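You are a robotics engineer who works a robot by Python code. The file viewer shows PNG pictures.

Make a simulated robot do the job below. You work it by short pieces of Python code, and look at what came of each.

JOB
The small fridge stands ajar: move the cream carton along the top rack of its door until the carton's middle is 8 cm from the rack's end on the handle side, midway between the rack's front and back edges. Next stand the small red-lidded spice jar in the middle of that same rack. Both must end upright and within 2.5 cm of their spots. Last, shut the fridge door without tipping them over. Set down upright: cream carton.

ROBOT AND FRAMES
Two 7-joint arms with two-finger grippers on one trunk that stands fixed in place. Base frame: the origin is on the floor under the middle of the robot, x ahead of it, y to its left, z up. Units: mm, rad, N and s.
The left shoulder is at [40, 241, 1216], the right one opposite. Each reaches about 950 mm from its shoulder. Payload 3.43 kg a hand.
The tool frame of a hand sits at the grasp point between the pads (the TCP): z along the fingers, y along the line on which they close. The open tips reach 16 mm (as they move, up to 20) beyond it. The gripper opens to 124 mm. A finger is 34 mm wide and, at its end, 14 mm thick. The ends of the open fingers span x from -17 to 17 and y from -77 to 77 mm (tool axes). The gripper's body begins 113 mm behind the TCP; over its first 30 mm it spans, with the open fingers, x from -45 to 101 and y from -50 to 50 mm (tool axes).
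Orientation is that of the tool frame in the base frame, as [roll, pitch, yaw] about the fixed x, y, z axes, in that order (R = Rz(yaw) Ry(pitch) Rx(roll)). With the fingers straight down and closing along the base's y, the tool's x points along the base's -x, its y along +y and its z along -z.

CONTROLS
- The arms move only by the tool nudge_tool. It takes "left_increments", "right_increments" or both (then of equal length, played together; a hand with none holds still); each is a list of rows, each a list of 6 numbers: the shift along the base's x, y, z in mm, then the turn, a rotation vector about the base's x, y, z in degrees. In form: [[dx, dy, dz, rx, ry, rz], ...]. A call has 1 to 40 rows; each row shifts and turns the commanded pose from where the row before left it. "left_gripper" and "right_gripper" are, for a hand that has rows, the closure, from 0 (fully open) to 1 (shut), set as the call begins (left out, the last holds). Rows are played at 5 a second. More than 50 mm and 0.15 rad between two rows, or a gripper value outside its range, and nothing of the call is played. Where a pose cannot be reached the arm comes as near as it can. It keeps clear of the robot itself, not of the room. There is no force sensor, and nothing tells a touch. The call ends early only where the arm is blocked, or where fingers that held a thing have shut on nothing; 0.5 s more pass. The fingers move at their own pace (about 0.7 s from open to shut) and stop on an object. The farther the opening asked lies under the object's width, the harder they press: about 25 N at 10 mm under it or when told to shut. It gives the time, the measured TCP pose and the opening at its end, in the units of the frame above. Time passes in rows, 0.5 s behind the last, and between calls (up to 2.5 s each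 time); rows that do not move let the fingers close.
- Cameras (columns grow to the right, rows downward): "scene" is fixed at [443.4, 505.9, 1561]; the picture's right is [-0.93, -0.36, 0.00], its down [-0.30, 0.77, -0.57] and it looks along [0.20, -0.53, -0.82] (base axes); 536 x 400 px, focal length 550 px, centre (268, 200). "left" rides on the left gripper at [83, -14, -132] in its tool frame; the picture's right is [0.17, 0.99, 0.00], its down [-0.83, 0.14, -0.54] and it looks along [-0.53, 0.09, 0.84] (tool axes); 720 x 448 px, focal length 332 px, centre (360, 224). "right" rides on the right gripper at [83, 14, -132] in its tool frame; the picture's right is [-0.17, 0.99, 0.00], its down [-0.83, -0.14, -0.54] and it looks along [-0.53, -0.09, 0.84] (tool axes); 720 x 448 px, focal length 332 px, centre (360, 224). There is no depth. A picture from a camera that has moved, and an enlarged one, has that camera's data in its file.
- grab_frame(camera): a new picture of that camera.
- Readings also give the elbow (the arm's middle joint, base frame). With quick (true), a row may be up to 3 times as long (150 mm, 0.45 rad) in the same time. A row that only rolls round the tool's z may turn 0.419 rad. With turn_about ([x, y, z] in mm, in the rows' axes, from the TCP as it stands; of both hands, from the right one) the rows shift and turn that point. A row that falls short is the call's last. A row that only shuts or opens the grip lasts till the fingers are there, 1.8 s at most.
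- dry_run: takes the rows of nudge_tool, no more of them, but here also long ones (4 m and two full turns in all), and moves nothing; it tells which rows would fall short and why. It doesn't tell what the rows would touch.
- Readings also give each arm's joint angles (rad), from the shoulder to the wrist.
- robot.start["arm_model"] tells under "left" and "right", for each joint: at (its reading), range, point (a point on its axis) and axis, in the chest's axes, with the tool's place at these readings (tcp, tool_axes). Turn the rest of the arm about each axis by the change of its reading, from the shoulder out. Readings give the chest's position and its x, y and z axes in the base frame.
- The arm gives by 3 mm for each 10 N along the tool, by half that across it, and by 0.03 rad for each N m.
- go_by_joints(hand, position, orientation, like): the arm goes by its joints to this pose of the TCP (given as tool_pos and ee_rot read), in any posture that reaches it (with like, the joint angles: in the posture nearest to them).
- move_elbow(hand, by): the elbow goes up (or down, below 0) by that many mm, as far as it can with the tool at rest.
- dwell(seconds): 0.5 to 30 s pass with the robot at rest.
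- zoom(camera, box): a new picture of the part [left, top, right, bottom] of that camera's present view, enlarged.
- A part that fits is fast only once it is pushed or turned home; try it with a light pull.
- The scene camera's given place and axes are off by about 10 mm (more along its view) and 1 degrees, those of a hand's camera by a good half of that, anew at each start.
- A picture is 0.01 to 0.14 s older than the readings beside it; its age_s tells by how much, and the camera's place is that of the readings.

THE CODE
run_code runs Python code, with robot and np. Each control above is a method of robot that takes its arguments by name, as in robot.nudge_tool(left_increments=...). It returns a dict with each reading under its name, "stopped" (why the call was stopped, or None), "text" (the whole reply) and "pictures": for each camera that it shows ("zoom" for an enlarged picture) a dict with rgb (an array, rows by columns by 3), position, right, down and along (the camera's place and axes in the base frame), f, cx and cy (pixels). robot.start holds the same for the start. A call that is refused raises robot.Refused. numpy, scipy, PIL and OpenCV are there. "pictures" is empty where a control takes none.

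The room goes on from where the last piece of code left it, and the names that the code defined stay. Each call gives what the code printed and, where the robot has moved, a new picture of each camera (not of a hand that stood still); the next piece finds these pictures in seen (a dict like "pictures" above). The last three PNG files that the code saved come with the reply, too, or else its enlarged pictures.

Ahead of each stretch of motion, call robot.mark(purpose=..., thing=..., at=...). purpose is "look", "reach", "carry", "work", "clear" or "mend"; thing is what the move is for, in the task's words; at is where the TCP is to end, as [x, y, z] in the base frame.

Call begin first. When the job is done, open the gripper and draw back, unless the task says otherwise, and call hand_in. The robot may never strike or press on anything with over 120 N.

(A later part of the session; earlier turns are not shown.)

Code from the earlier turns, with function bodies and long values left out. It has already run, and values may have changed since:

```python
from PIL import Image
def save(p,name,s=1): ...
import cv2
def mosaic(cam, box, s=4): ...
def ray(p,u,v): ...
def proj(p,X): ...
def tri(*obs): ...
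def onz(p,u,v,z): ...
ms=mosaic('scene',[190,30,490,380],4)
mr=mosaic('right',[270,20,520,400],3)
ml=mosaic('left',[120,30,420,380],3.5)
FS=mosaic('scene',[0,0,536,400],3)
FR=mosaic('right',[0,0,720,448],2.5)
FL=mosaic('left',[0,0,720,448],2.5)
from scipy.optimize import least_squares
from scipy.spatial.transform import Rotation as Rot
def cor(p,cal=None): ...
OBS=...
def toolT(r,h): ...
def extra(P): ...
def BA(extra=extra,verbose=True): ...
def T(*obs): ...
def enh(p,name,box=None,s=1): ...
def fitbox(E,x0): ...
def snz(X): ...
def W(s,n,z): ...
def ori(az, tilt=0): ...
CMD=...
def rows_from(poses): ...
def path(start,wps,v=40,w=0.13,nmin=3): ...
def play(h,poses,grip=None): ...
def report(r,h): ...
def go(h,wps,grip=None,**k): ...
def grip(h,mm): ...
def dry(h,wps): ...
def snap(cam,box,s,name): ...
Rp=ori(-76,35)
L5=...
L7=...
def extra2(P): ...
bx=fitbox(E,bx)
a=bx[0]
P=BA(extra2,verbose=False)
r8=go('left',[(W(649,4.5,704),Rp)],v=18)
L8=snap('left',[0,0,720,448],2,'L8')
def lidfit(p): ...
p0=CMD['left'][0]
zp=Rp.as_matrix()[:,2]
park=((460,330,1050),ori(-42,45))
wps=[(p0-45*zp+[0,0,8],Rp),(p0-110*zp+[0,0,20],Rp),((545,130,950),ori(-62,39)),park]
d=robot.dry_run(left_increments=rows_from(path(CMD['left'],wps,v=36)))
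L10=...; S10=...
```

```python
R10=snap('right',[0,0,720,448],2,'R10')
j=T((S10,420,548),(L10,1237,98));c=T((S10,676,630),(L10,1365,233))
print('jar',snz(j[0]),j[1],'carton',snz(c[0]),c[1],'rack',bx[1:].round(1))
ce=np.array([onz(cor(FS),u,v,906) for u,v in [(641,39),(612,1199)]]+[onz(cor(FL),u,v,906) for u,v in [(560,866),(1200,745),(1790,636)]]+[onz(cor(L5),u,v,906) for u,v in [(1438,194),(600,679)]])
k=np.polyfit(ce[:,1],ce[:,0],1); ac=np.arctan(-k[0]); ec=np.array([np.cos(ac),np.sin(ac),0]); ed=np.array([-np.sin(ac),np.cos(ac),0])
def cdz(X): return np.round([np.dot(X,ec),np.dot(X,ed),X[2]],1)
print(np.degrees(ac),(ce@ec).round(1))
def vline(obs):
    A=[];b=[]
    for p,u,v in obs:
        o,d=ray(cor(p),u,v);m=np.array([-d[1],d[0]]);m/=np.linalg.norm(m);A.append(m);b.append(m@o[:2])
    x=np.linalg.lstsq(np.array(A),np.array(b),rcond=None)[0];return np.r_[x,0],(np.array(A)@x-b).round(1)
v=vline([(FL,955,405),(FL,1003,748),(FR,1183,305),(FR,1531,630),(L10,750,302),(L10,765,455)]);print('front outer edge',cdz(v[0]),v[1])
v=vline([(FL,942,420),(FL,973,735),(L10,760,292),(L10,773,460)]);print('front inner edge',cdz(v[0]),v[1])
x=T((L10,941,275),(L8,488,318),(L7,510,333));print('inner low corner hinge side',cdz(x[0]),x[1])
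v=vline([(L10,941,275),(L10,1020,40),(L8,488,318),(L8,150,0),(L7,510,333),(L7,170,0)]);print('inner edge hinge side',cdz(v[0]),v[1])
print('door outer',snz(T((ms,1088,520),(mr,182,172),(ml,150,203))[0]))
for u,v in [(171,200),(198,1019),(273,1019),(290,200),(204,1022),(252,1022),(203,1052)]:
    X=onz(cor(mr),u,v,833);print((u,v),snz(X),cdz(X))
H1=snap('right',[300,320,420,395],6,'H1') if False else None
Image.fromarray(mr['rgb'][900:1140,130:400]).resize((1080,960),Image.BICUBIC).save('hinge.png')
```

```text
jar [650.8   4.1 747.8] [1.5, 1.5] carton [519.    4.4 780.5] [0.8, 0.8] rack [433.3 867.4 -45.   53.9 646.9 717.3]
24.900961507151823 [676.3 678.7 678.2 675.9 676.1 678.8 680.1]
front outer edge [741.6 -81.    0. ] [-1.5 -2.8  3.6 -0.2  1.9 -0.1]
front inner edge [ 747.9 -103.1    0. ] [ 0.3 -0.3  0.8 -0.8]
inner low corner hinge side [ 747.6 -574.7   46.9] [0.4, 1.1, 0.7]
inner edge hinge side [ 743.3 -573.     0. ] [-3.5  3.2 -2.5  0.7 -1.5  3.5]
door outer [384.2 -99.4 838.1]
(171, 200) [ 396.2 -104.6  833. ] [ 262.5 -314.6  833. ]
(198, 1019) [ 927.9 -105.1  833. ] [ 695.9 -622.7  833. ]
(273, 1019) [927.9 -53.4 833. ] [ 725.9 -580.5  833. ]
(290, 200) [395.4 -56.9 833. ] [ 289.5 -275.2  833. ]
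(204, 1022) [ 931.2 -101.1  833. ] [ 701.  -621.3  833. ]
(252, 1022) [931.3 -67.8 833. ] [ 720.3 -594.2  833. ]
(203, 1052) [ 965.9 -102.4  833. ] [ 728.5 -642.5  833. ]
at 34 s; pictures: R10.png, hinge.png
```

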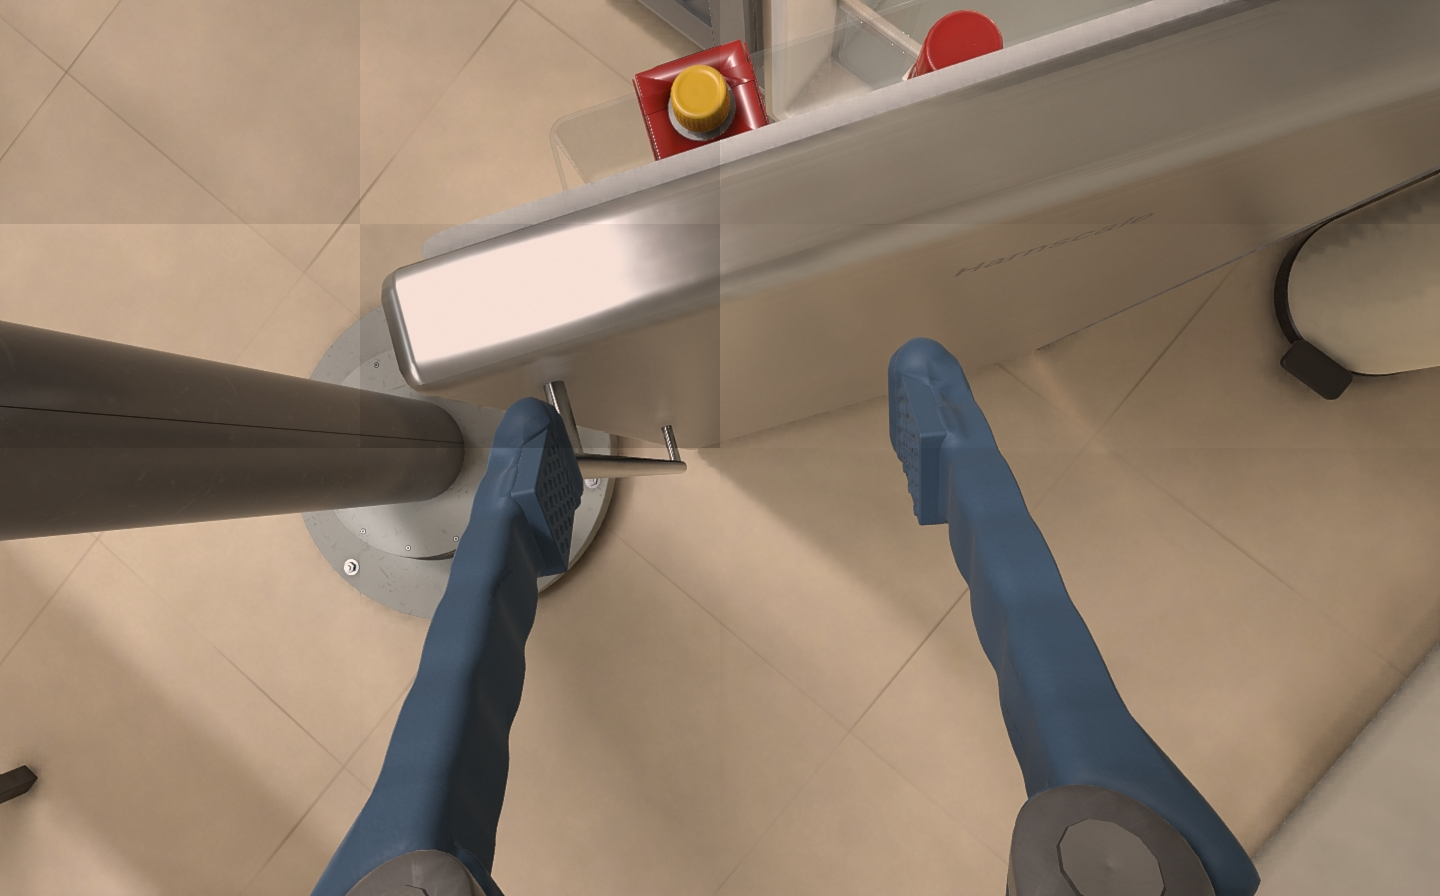

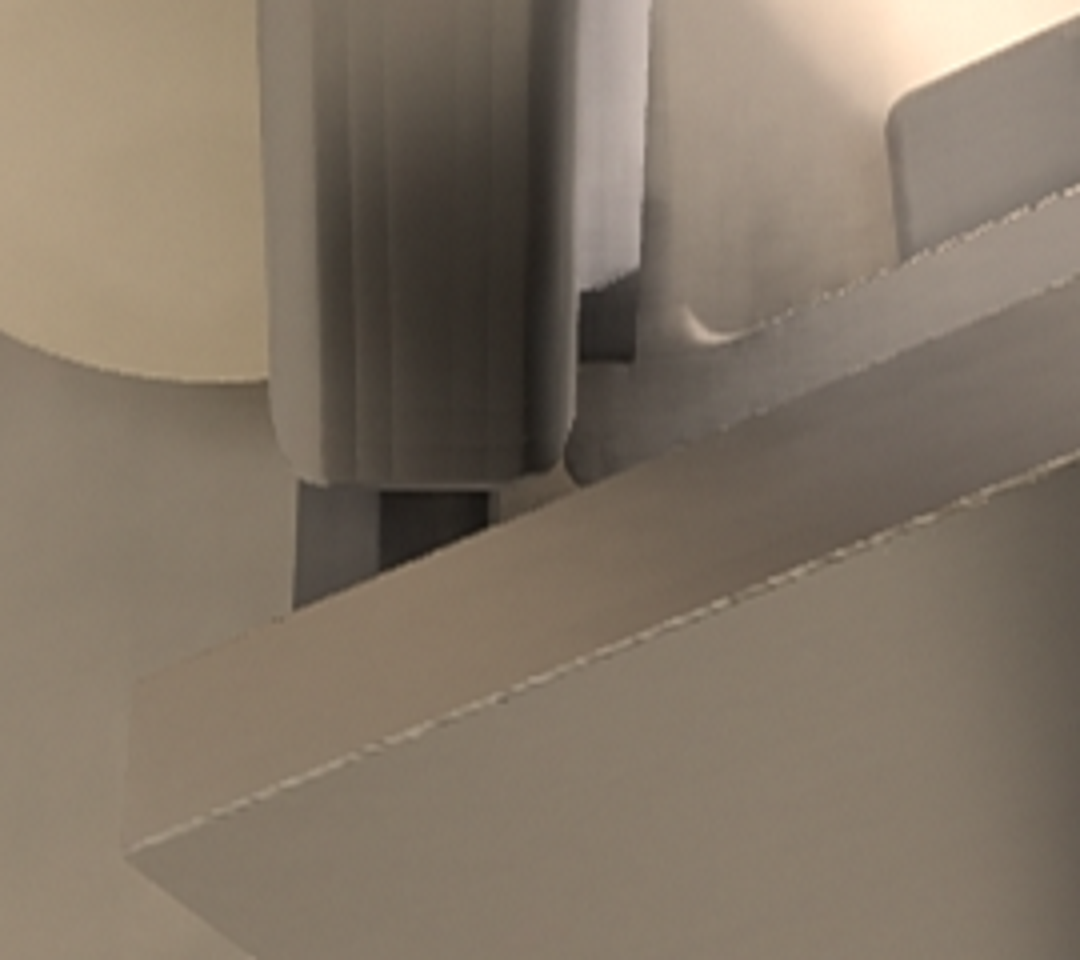

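```python
th=ac-(a+np.pi/2); Rz=lambda t: Rot.from_rotvec([0,0,t]).as_matrix()
X0=W(650.3,-42,0); X1=745*ec-338.5*ed
Hh=np.r_[np.linalg.solve((np.eye(3)-Rz(th))[:2,:2],(X1-Rz(th)@X0)[:2]),0]
print(np.degrees(th),Hh,snz(Hh),cdz(Hh))
Q0=W(492,-127,790)
def arc(f): return (Hh+Rz(th*f)@(Q0-Hh),ori(74+(28-74)*f,65))
def arcposes(f0,f1,step,acc=4,dec=5):
    L=abs(th*(f1-f0))*np.linalg.norm((Q0-Hh)[:2]); n=int(np.ceil(L/step+(acc+dec)/2-1))
    k=np.arange(n); sp=np.minimum(1,np.minimum((k+1)/acc,(n-k)/dec)); u=np.cumsum(sp)/sp.sum()
    return [arc(f0+(f1-f0)*x) for x in u]
pre=arc(-0.035)
ps1=path(CMD['right'],[(W(493,-160,830),ori(74,60)),pre],v=30)
ps2=arcposes(-0.035,0.68,15,acc=7)
d=robot.dry_run(right_increments=rows_from(ps1+[arc(f) for f in np.linspace(0,1.02,20)])); print(d['text'],len(ps1),len(ps2))
if 'every row is in reach' in d['text']:
    robot.mark(purpose='reach',thing='fridge door',at=pre[0].round().tolist())
    play('right',ps1,grip=0)
    robot.mark(purpose='work',thing='fridge door',at=arc(1)[0].round().tolist())
    r11=play('right',[CMD['right']]+ps2)
    S11=snap('scene',[160,30,400,400],3,'S11')
    L11=snap('left',[200,0,560,300],3,'L11')
    R11=snap('right',[0,0,720,448],2,'R11')
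```

```text
-54.64227844060001 [ 885.71618196 -256.73805531    0.        ] [917.6 -91.7   0. ] [ 695.3 -605.8    0. ]
every row is in reach 9 25
right t 36.3 stopped None pos [459.5, -226.5, 790.6] err [-0.1  1.9  0.6] [0.1  0.04 0.33] open 0.1 elbow [119.3, -546.3, 1027.1] [0.295, 1.051, -0.791, 1.621, -1.07, 0.949, -1.93]
right t 41.7 stopped None pos [572.0, 34.8, 791.2] err [-0.7  1.   1.2] [-0.24  0.13  0.29] open 0.1 elbow [142.4, -320.3, 870.5] [0.229, 0.265, -0.66, 1.716, -2.862, 0.702, -0.3]
at 42 s; pictures: scene, right, S11.png, L11.png, R11.png
```

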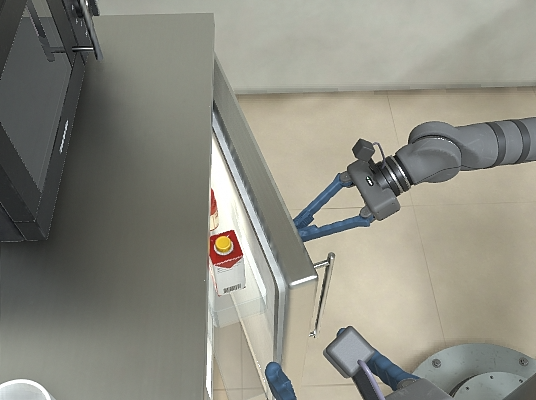

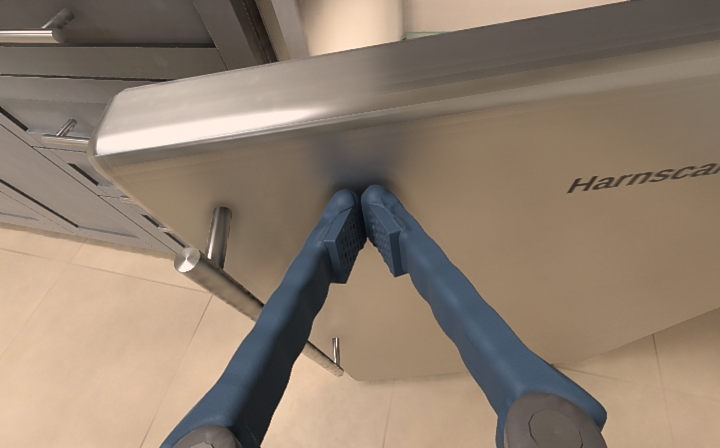

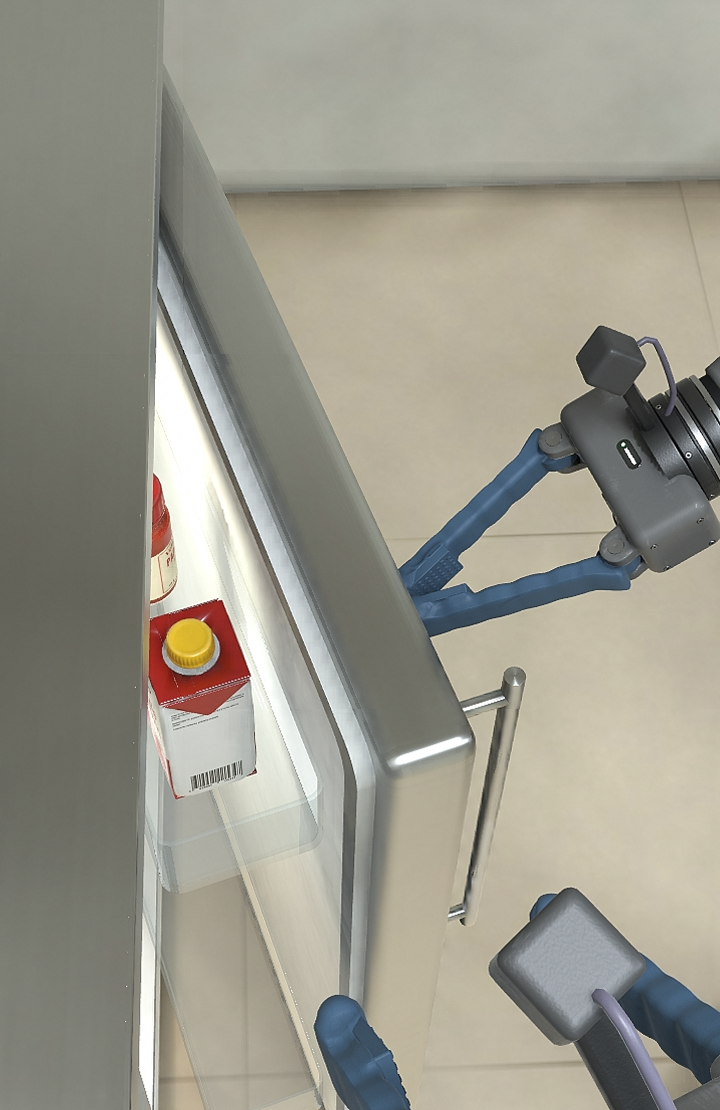

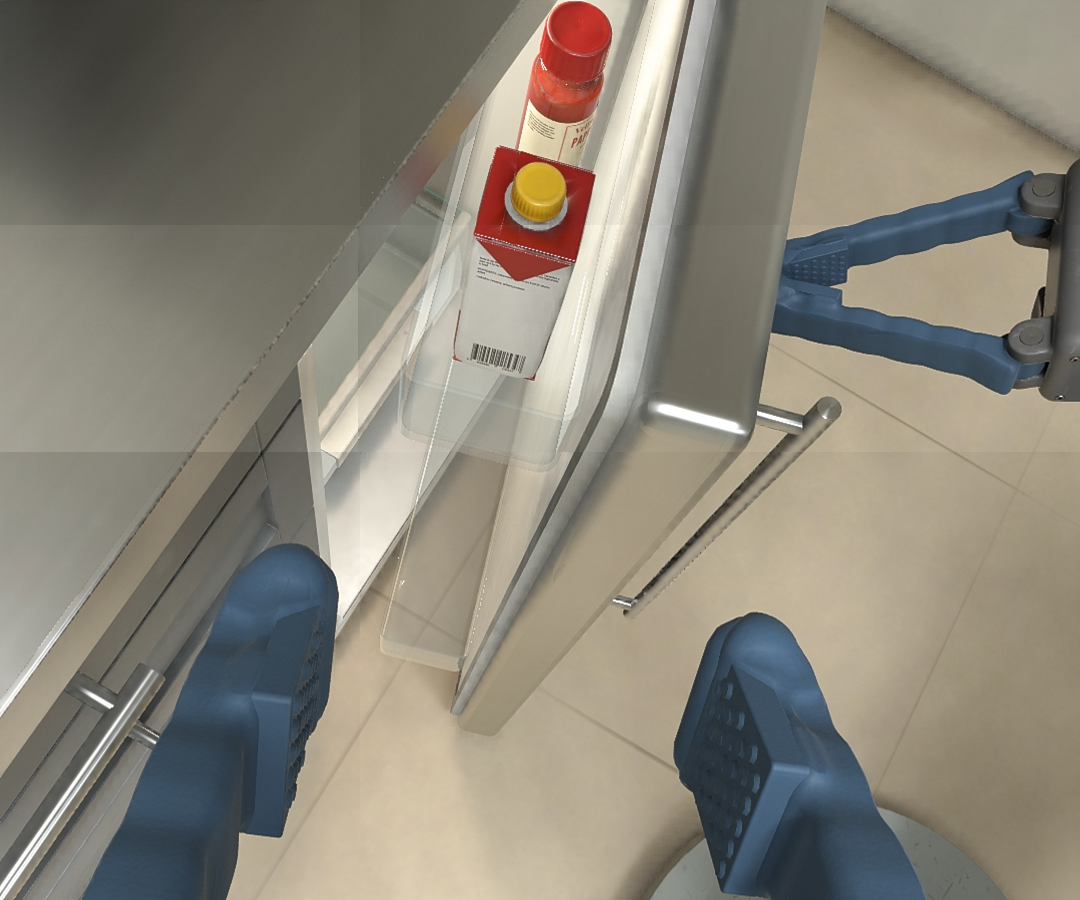

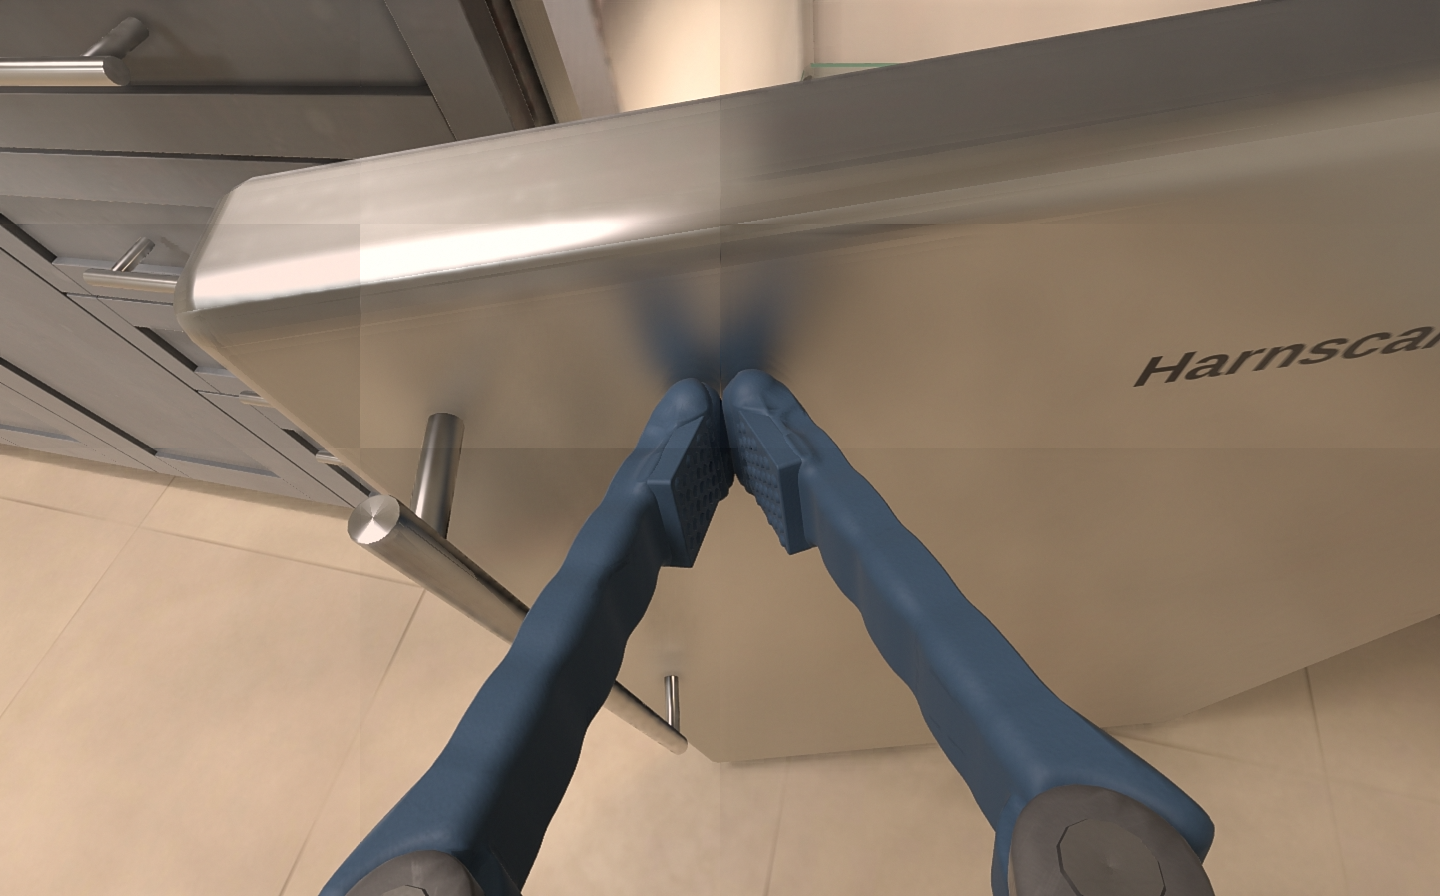

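```python
h=T((S11,515,676),(L11,829,408),(R11,374,520)); c2=T((S11,190,637),(L11,541,184)); j2=onz(cor(L11),580,29,747.8)
print(h,c2,j2)
A0=np.array([P['htop'],P['cap2'],j[0]])[:,:2];A1=np.array([h[0],c2[0],j2])[:,:2]
for x0,x1 in zip(A0,A1):
    u=x0-Hh[:2];v=x1-Hh[:2];print(np.linalg.norm(u).round(1),np.linalg.norm(v).round(1),np.degrees(np.arctan2(u[0]*v[1]-u[1]*v[0],u@v)).round(2))
print('expected',np.degrees(th*.68))
for p,pts in ((S11,[(170,80),(460,715)]),(S10,[(110,88),(1070,507)])):
    e=[onz(cor(p),u,v,838) for u,v in pts];dv=e[1]-e[0];print(np.degrees(np.arctan2(dv[1],dv[0])))
e=[onz(cor(FS),u,v,906) for u,v in [(641,39),(612,1199)]];dv=e[1]-e[0];print('counter',np.degrees(np.arctan2(dv[1],dv[0])))
ps3=arcposes(0.68,1.01,10,acc=3,dec=7)
print(robot.dry_run(right_increments=rows_from([CMD['right']]+ps3))['text'])
def fk(hand,q):
    m=robot.start['arm_model'][hand]; R=np.eye(3);t=np.zeros(3);pts=[]
    for i in range(7):
        p=np.array(m['point'][i]);ax=np.array(m['axis'][i]);pts.append(R@p+t)
        Ri=Rot.from_rotvec(ax/np.linalg.norm(ax)*(q[i]-m['at'][i])).as_matrix(); t=t+R@(p-Ri@p);R=R@Ri
    o=np.array([0,0,1216.]);return R@np.array(m['tcp'])+t+o,R@np.array(m['tool_axes']).T,np.array(pts)+o
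def sim(hand,q,poses):
    rg=np.array(robot.start['arm_model'][hand]['range']);q=np.clip(q,rg[:,0]+1e-3,rg[:,1]-1e-3)
    for p,r in poses:
        def res(x):
            pp,RR,_=fk(hand,x);return np.r_[pp-p,300*(Rot.from_matrix(RR)*r.inv()).as_rotvec(),3*(x-q)]
        s=least_squares(res,q,bounds=(rg[:,0],rg[:,1]));q=s.x;print(p.round(),q.round(2),fk(hand,q)[2][3].round(),np.linalg.norm(s.fun[:6]).round(1))
sim('right',np.array(r11['right_joint angles']),ps3[::2])
```

```text
(array([509.9,  78.1, 814. ]), [1.5, 0.5, 1.0]) (array([682.7, 108.2, 787.6]), [0.7, 0.7]) [773.6   7.9 747.8]
500.7 503.3 -37.22
410.4 417.6 -37.01
283.5 287.4 -36.83
expected -37.15674933960801
132.08778962257935
169.97947979614227
counter 114.71219761469288
right hand would fall short: row 3, 4, 5, 6, 7, 8, 9, 10, 11, 12, 13, 14, 15 (row 3: joint 5 at its end (1 is at the shoulder); short by 5.0 mm and 0.017 rad; another posture of the arm reaches the last pose)
[575.  36. 790.] [ 0.2   0.22 -0.61  1.7  -2.86  0.71 -0.36] [ 137. -304.  867.] 0.1
[586.  48. 790.] [ 0.11 -0.02 -0.38  1.66 -2.86  0.83 -0.73] [ 110. -222.  856.] 2.8
[600.  61. 790.] [ 0.12 -0.12 -0.3   1.59 -2.86  0.81 -0.83] [ 112. -187.  860.] 10.3
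[615.  73. 790.] [ 0.13 -0.22 -0.23  1.52 -2.86  0.78 -0.91] [ 116. -154.  867.] 17.0
[630.  85. 790.] [ 0.14 -0.34 -0.13  1.44 -2.86  0.74 -1.04] [ 120. -116.  880.] 22.5
[645.  96. 790.] [ 0.18 -0.4  -0.07  1.36 -2.86  0.68 -1.07] [131. -96. 891.] 26.7
[660. 106. 790.] [ 0.23 -0.4  -0.08  1.28 -2.86  0.6  -1.01] [147. -96. 896.] 30.6
[671. 112. 790.] [ 0.27 -0.4  -0.09  1.22 -2.86  0.54 -0.96] [159. -96. 900.] 33.4
[677. 116. 790.] [ 0.29 -0.4  -0.09  1.19 -2.86  0.51 -0.93] [166. -96. 903.] 35.0
at 42 s; pictures: scene
```

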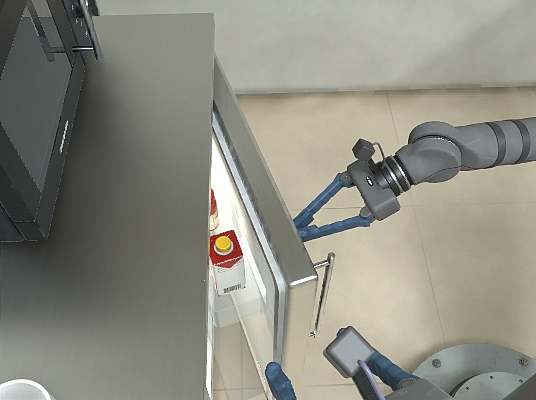

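```python
u=onz(cor(L11),541,184,779)-Hh;print('carton radius',np.linalg.norm(u[:2]))
for azE in (43,47,51):
    def arc(f): return (Hh+Rz(th*f)@(Q0-Hh),ori(42.72+(azE-42.72)*(f-.68)/.32,65))
    ps3=arcposes(0.68,1.015,10,acc=3,dec=7)
    print(azE,robot.dry_run(right_increments=rows_from([CMD['right']]+ps3))['text'])
    sim('right',np.array(r11['right_joint angles']),ps3[::4])
```

```text
carton radius 411.3456533270281
43 every row is in reach
[575.  36. 790.] [ 0.23  0.25 -0.65  1.7  -2.86  0.69 -0.31] [ 145. -314.  871.] 0.0
[601.  61. 790.] [ 0.3   0.18 -0.67  1.59 -2.86  0.68 -0.32] [ 170. -289.  875.] 0.0
[631.  86. 790.] [ 0.38  0.11 -0.68  1.45 -2.84  0.65 -0.33] [ 198. -262.  885.] 0.0
[662. 107. 790.] [ 0.47  0.05 -0.7   1.3  -2.78  0.6  -0.35] [ 227. -239.  900.] 0.0
[679. 117. 790.] [ 0.52  0.02 -0.7   1.21 -2.74  0.56 -0.37] [ 243. -227.  910.] 0.0
47 every row is in reach
[575.  36. 790.] [ 0.23  0.26 -0.66  1.7  -2.86  0.69 -0.3 ] [ 146. -316.  872.] 0.0
[601.  61. 790.] [ 0.31  0.2  -0.69  1.59 -2.82  0.67 -0.33] [ 175. -295.  879.] 0.0
[631.  86. 790.] [ 0.41  0.15 -0.72  1.44 -2.74  0.63 -0.37] [ 209. -274.  891.] 0.0
[662. 107. 790.] [ 0.52  0.09 -0.76  1.28 -2.62  0.57 -0.43] [ 242. -254.  909.] 0.0
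[679. 117. 790.] [ 0.58  0.06 -0.78  1.18 -2.53  0.54 -0.48] [ 259. -243.  921.] 0.0
51 every row is in reach
[575.  36. 790.] [ 0.23  0.26 -0.66  1.7  -2.86  0.69 -0.3 ] [ 146. -316.  872.] 0.0
[601.  61. 790.] [ 0.33  0.22 -0.71  1.58 -2.77  0.66 -0.35] [ 180. -301.  881.] 0.0
[631.  86. 790.] [ 0.45  0.17 -0.76  1.42 -2.64  0.61 -0.42] [ 218. -284.  897.] 0.0
[662. 107. 790.] [ 0.56  0.13 -0.8   1.25 -2.45  0.56 -0.54] [ 254. -265.  918.] 0.0
[679. 117. 790.] [ 0.62  0.09 -0.83  1.14 -2.31  0.53 -0.65] [ 272. -253.  931.] 0.0
at 42 s; pictures: scene
```

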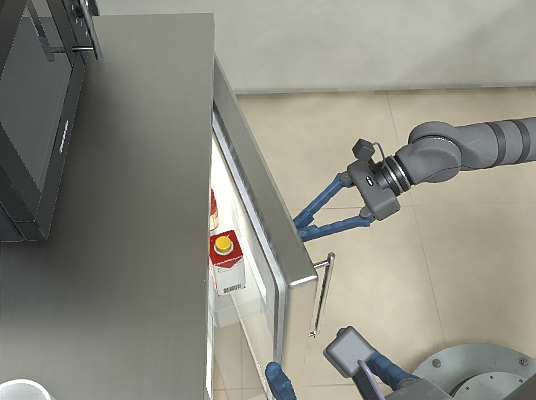

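```python
azE=46
ps3=arcposes(0.68,1.002,10,acc=3,dec=8)
robot.mark(purpose='work',thing='fridge door',at=ps3[-1][0].round().tolist())
r12=play('right',[CMD['right']]+ps3)
print(cdz(r12['right_tool_pos']),cdz(CMD['right'][0]))
S12=snap('scene',[160,30,400,400],3,'S12')
L12=snap('left',[200,0,460,260],4,'L12')
R12=snap('right',[0,0,720,448],2,'R12')
```

```text
right t 45.6 stopped None pos [673.3, 112.1, 792.8] err [-1.9 -2.7  2.8] [ 0.09  0.21 -0.08] open 0.1 elbow [251.0, -243.5, 913.9] [0.545, 0.066, -0.754, 1.229, -2.621, 0.564, -0.426]
[ 657.9 -181.8  792.8] [ 660.8 -180.1  790. ]
at 46 s; pictures: scene, right, S12.png, L12.png, R12.png
```

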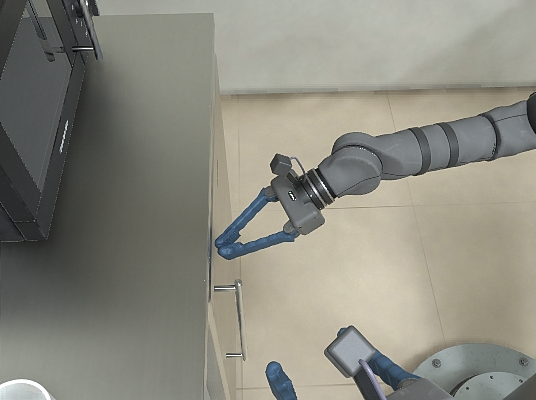

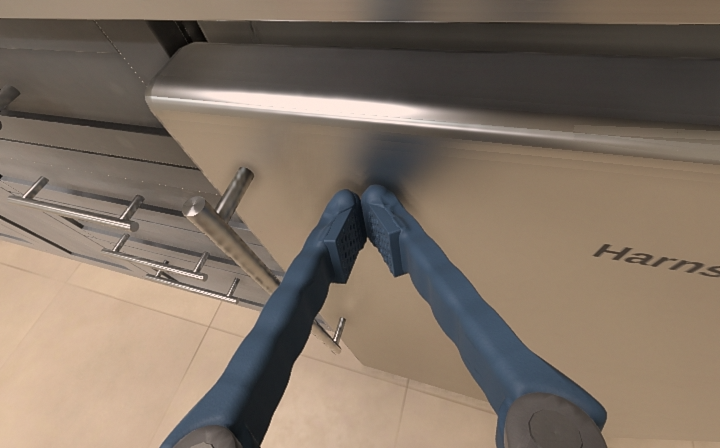

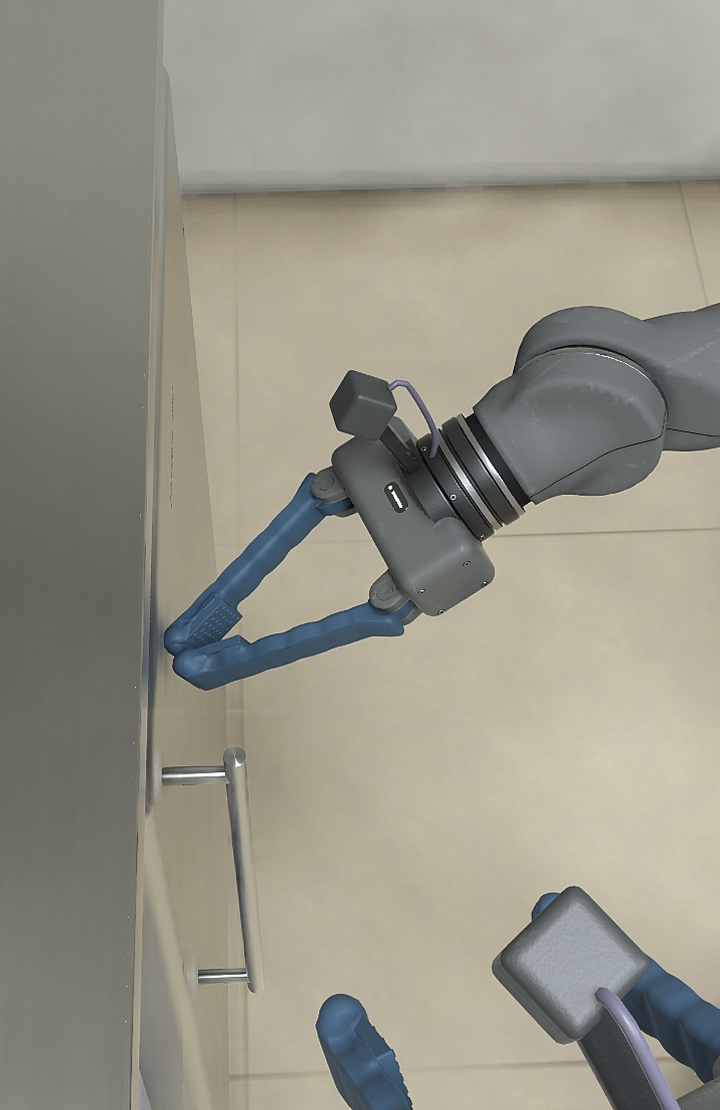

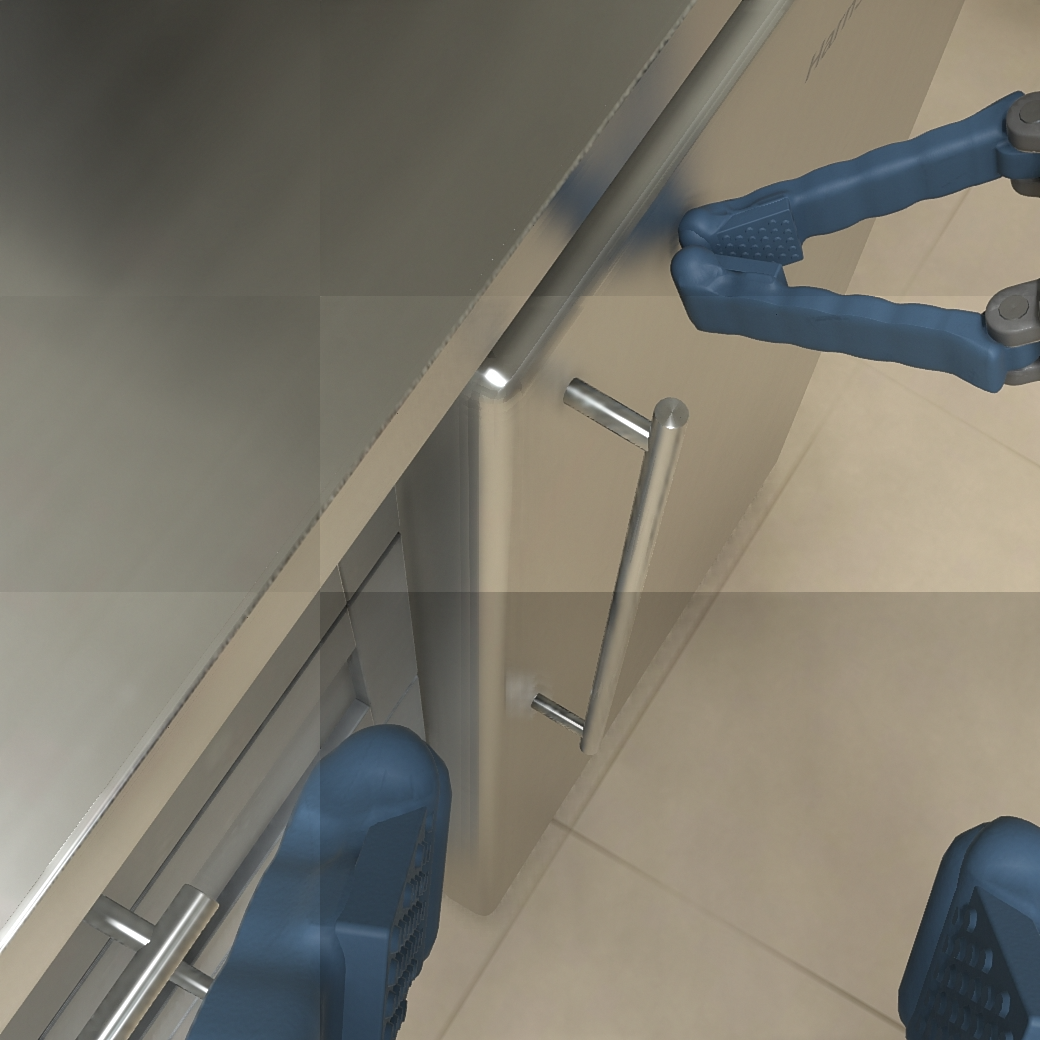

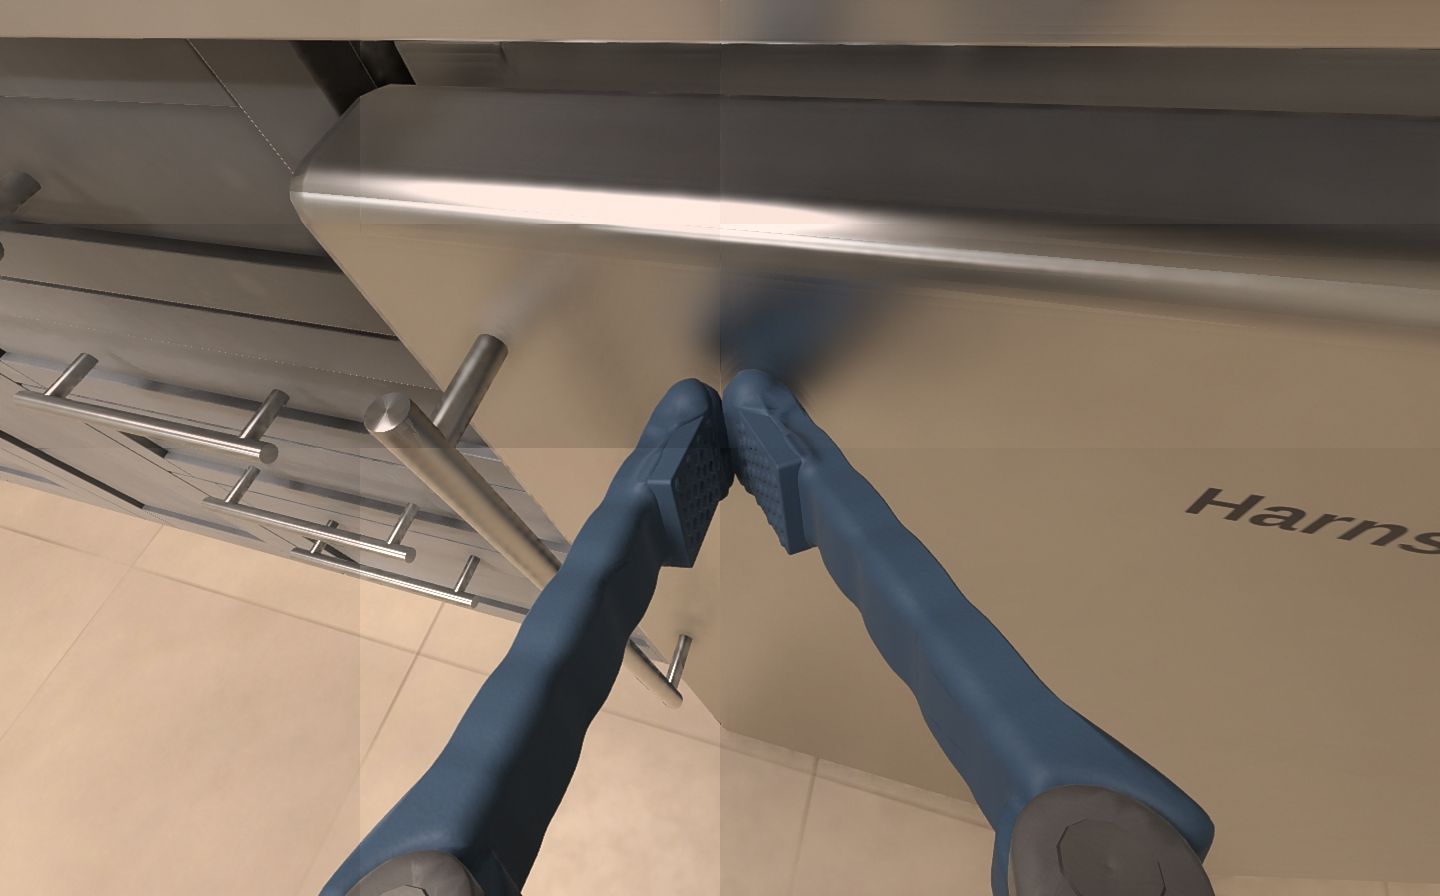

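```python
h=T((S12,235,757),(L12,671,414),(R12,388,413)); print(h,cdz(h[0]))
u=(P['htop']-Hh)[:2];v=(h[0]-Hh)[:2];print(np.degrees(np.arctan2(u[0]*v[1]-u[1]*v[0],u@v)),np.degrees(th))
for nm,pts,z in (('counter',[(100,38),(1400,48)],866),('door',[(400,84),(1430,117)],840)):
    e=[onz(cor(R12),u,v,z) for u,v in pts];dv=e[0]-e[1];print(nm,np.degrees(np.arctan2(dv[1],dv[0])),[cdz(x) for x in e])
Z0=mosaic('scene',[200,260,289,326],6)
robot.mark(purpose='work',thing='fridge door',at=(CMD['right'][0]+4*ec).round().tolist())
p0,q0=CMD['right']
r13=play('right',[(p0,q0),(p0+2*ec,q0),(p0+4*ec,q0)])
print(cdz(r13['right_tool_pos']),cdz(CMD['right'][0]))
Z1=mosaic('scene',[200,260,289,326],6)
def shift(Za,Zb):
    t=Za['rgb'][105:200,150:270];m=cv2.matchTemplate(Zb['rgb'],t,cv2.TM_CCOEFF_NORMED);_,s,_,l=cv2.minMaxLoc(m);return l[0]-150,l[1]-105,s
print('handle shift px (0.25 mm each)',shift(Z0,Z1))
Image.fromarray(np.hstack([Z0['rgb'],Z1['rgb']])).save('cmp.png')
```

```text
(array([625.8, 175.7, 814.1]), [2.0, 0.3, 1.9]) [ 641.6 -104.1  814.1]
-54.515032434899666 -54.64227844060001
counter 114.5002893331603 [array([706.9, -11.1, 866. ]), array([ 705.1, -280.4,  866. ])]
door 114.31823519417735 [array([732.7, -70.4, 840. ]), array([ 730.3, -304.3,  840. ])]
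right t 46.2 stopped None pos [673.5, 112.2, 792.7] err [-5.4 -4.3  2.7] [ 0.14  0.02 -0.23] open 0.1 elbow [249.2, -244.7, 915.6] [0.545, 0.066, -0.754, 1.223, -2.616, 0.559, -0.428]
[ 658.1 -181.8  792.7] [ 664.8 -180.1  790. ]
handle shift px (0.25 mm each) (0, 0, 0.9992870092391968)
at 46 s; pictures: scene, cmp.png
```

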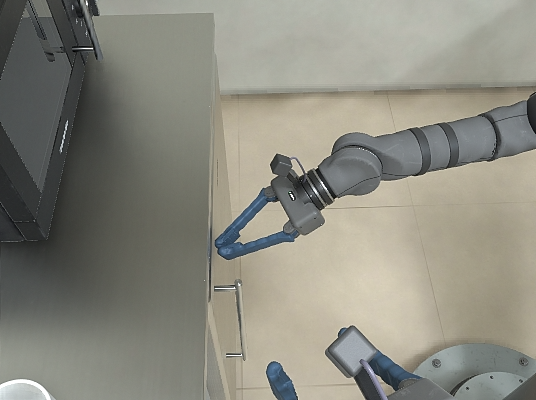

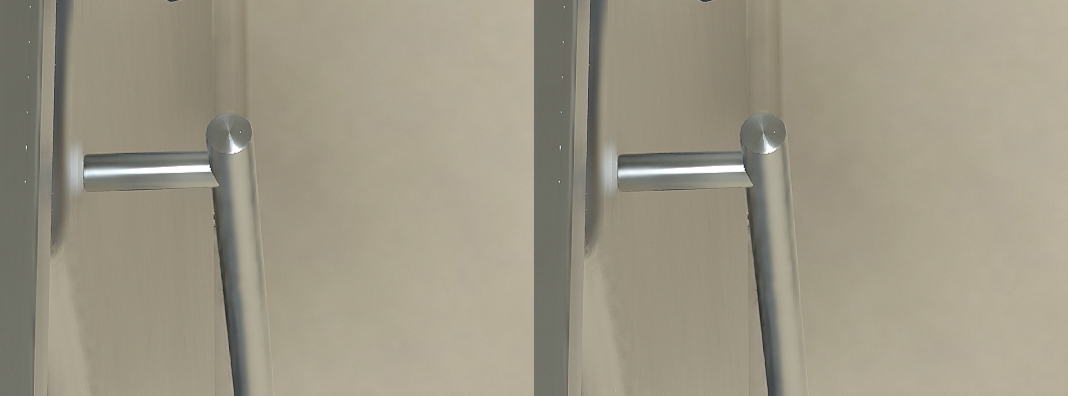

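```python
p0,q0=CMD['right']; zz=q0.as_matrix()[:,2]
e1=(p0-75*zz,ori(49,63)); e2=(p0-170*zz+[0,-10,15],ori(55,58))
d=robot.dry_run(right_increments=rows_from(path(CMD['right'],[e1,e2],v=30)));print(d['text'])
if 'every row is in reach' in d['text']:
    robot.mark(purpose='clear',thing='fridge door',at=e2[0].round().tolist())
    go('right',[e1],v=40); go('right',[e2],grip=124,v=40)
    Z2=mosaic('scene',[200,260,289,326],6); print(shift(Z0,Z2))
    snap('left',[0,0,720,448],2,'L14')
```

```text
every row is in reach
right t 47.6 stopped None pos [630.2, 68.5, 822.4] err [-1.5  0.9  0.7] [0.   0.05 0.18] open 0.1 elbow [230.2, -309.4, 908.0] [0.494, 0.241, -0.764, 1.525, -2.641, 0.747, -0.4]
right t 49.6 stopped None pos [571.2, -2.4, 877.2] err [-0.7  1.9  0.4] [-0.07  0.33 -0.03] open 123.5 elbow [220.0, -400.7, 939.7] [0.51, 0.515, -0.763, 1.866, -2.531, 0.988, -0.414]
(0, 0, 0.9735947847366333)
at 50 s; pictures: scene, right, L14.png
```

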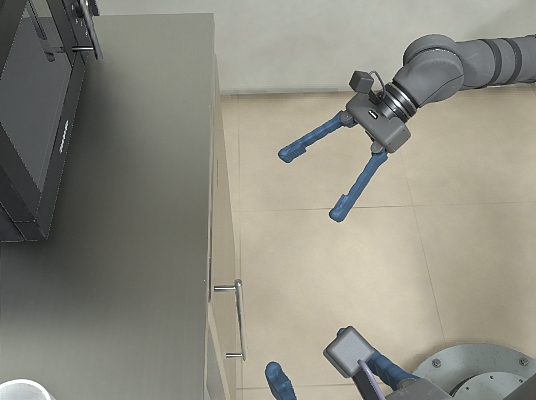

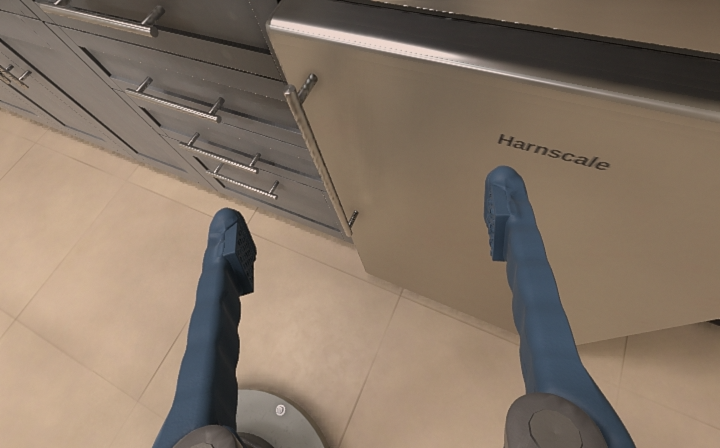

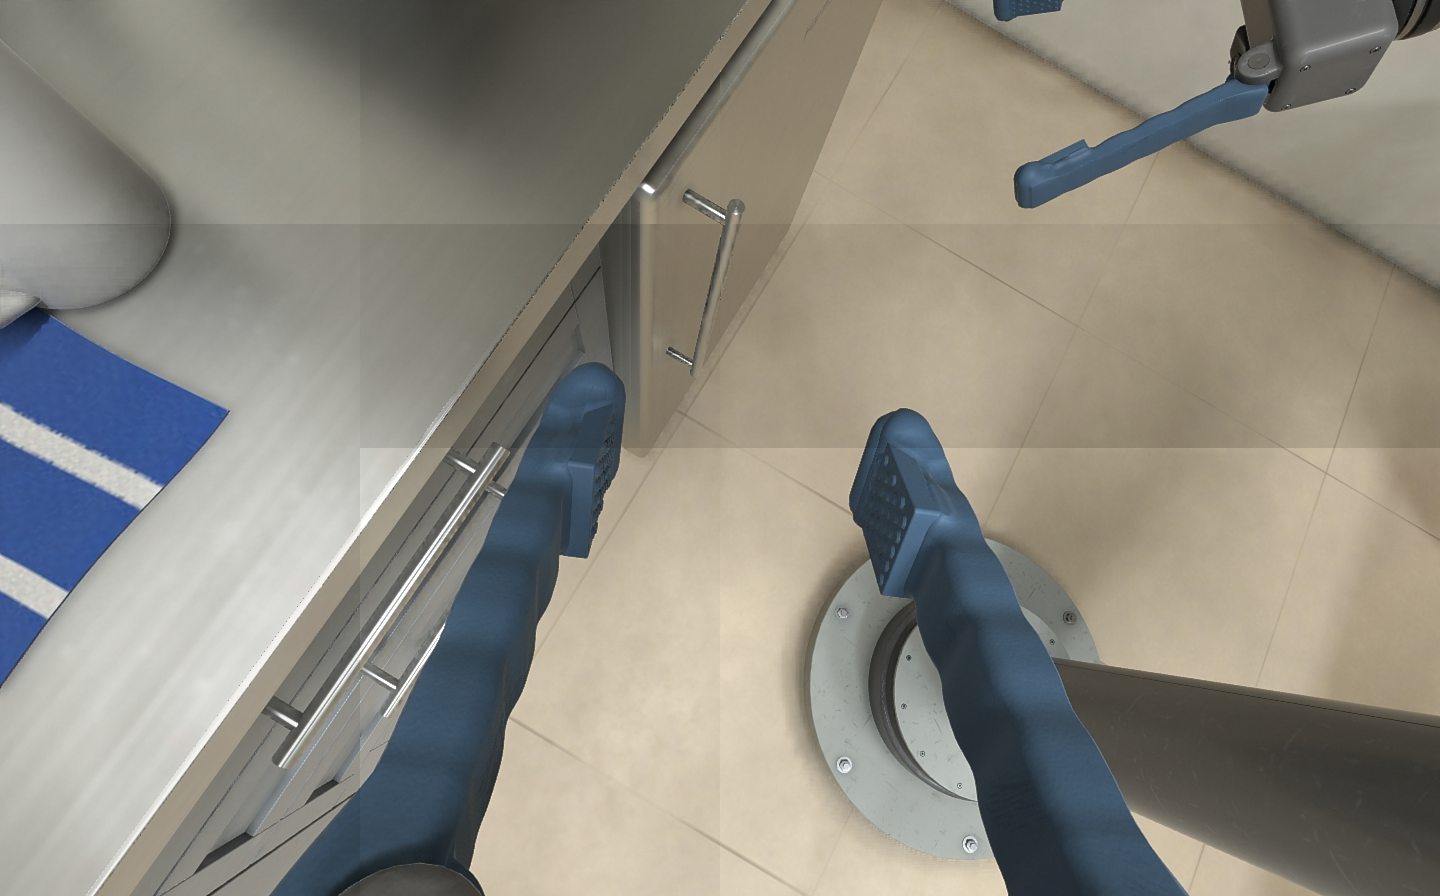

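Request:
hand_in()

```text
Handed in.
```

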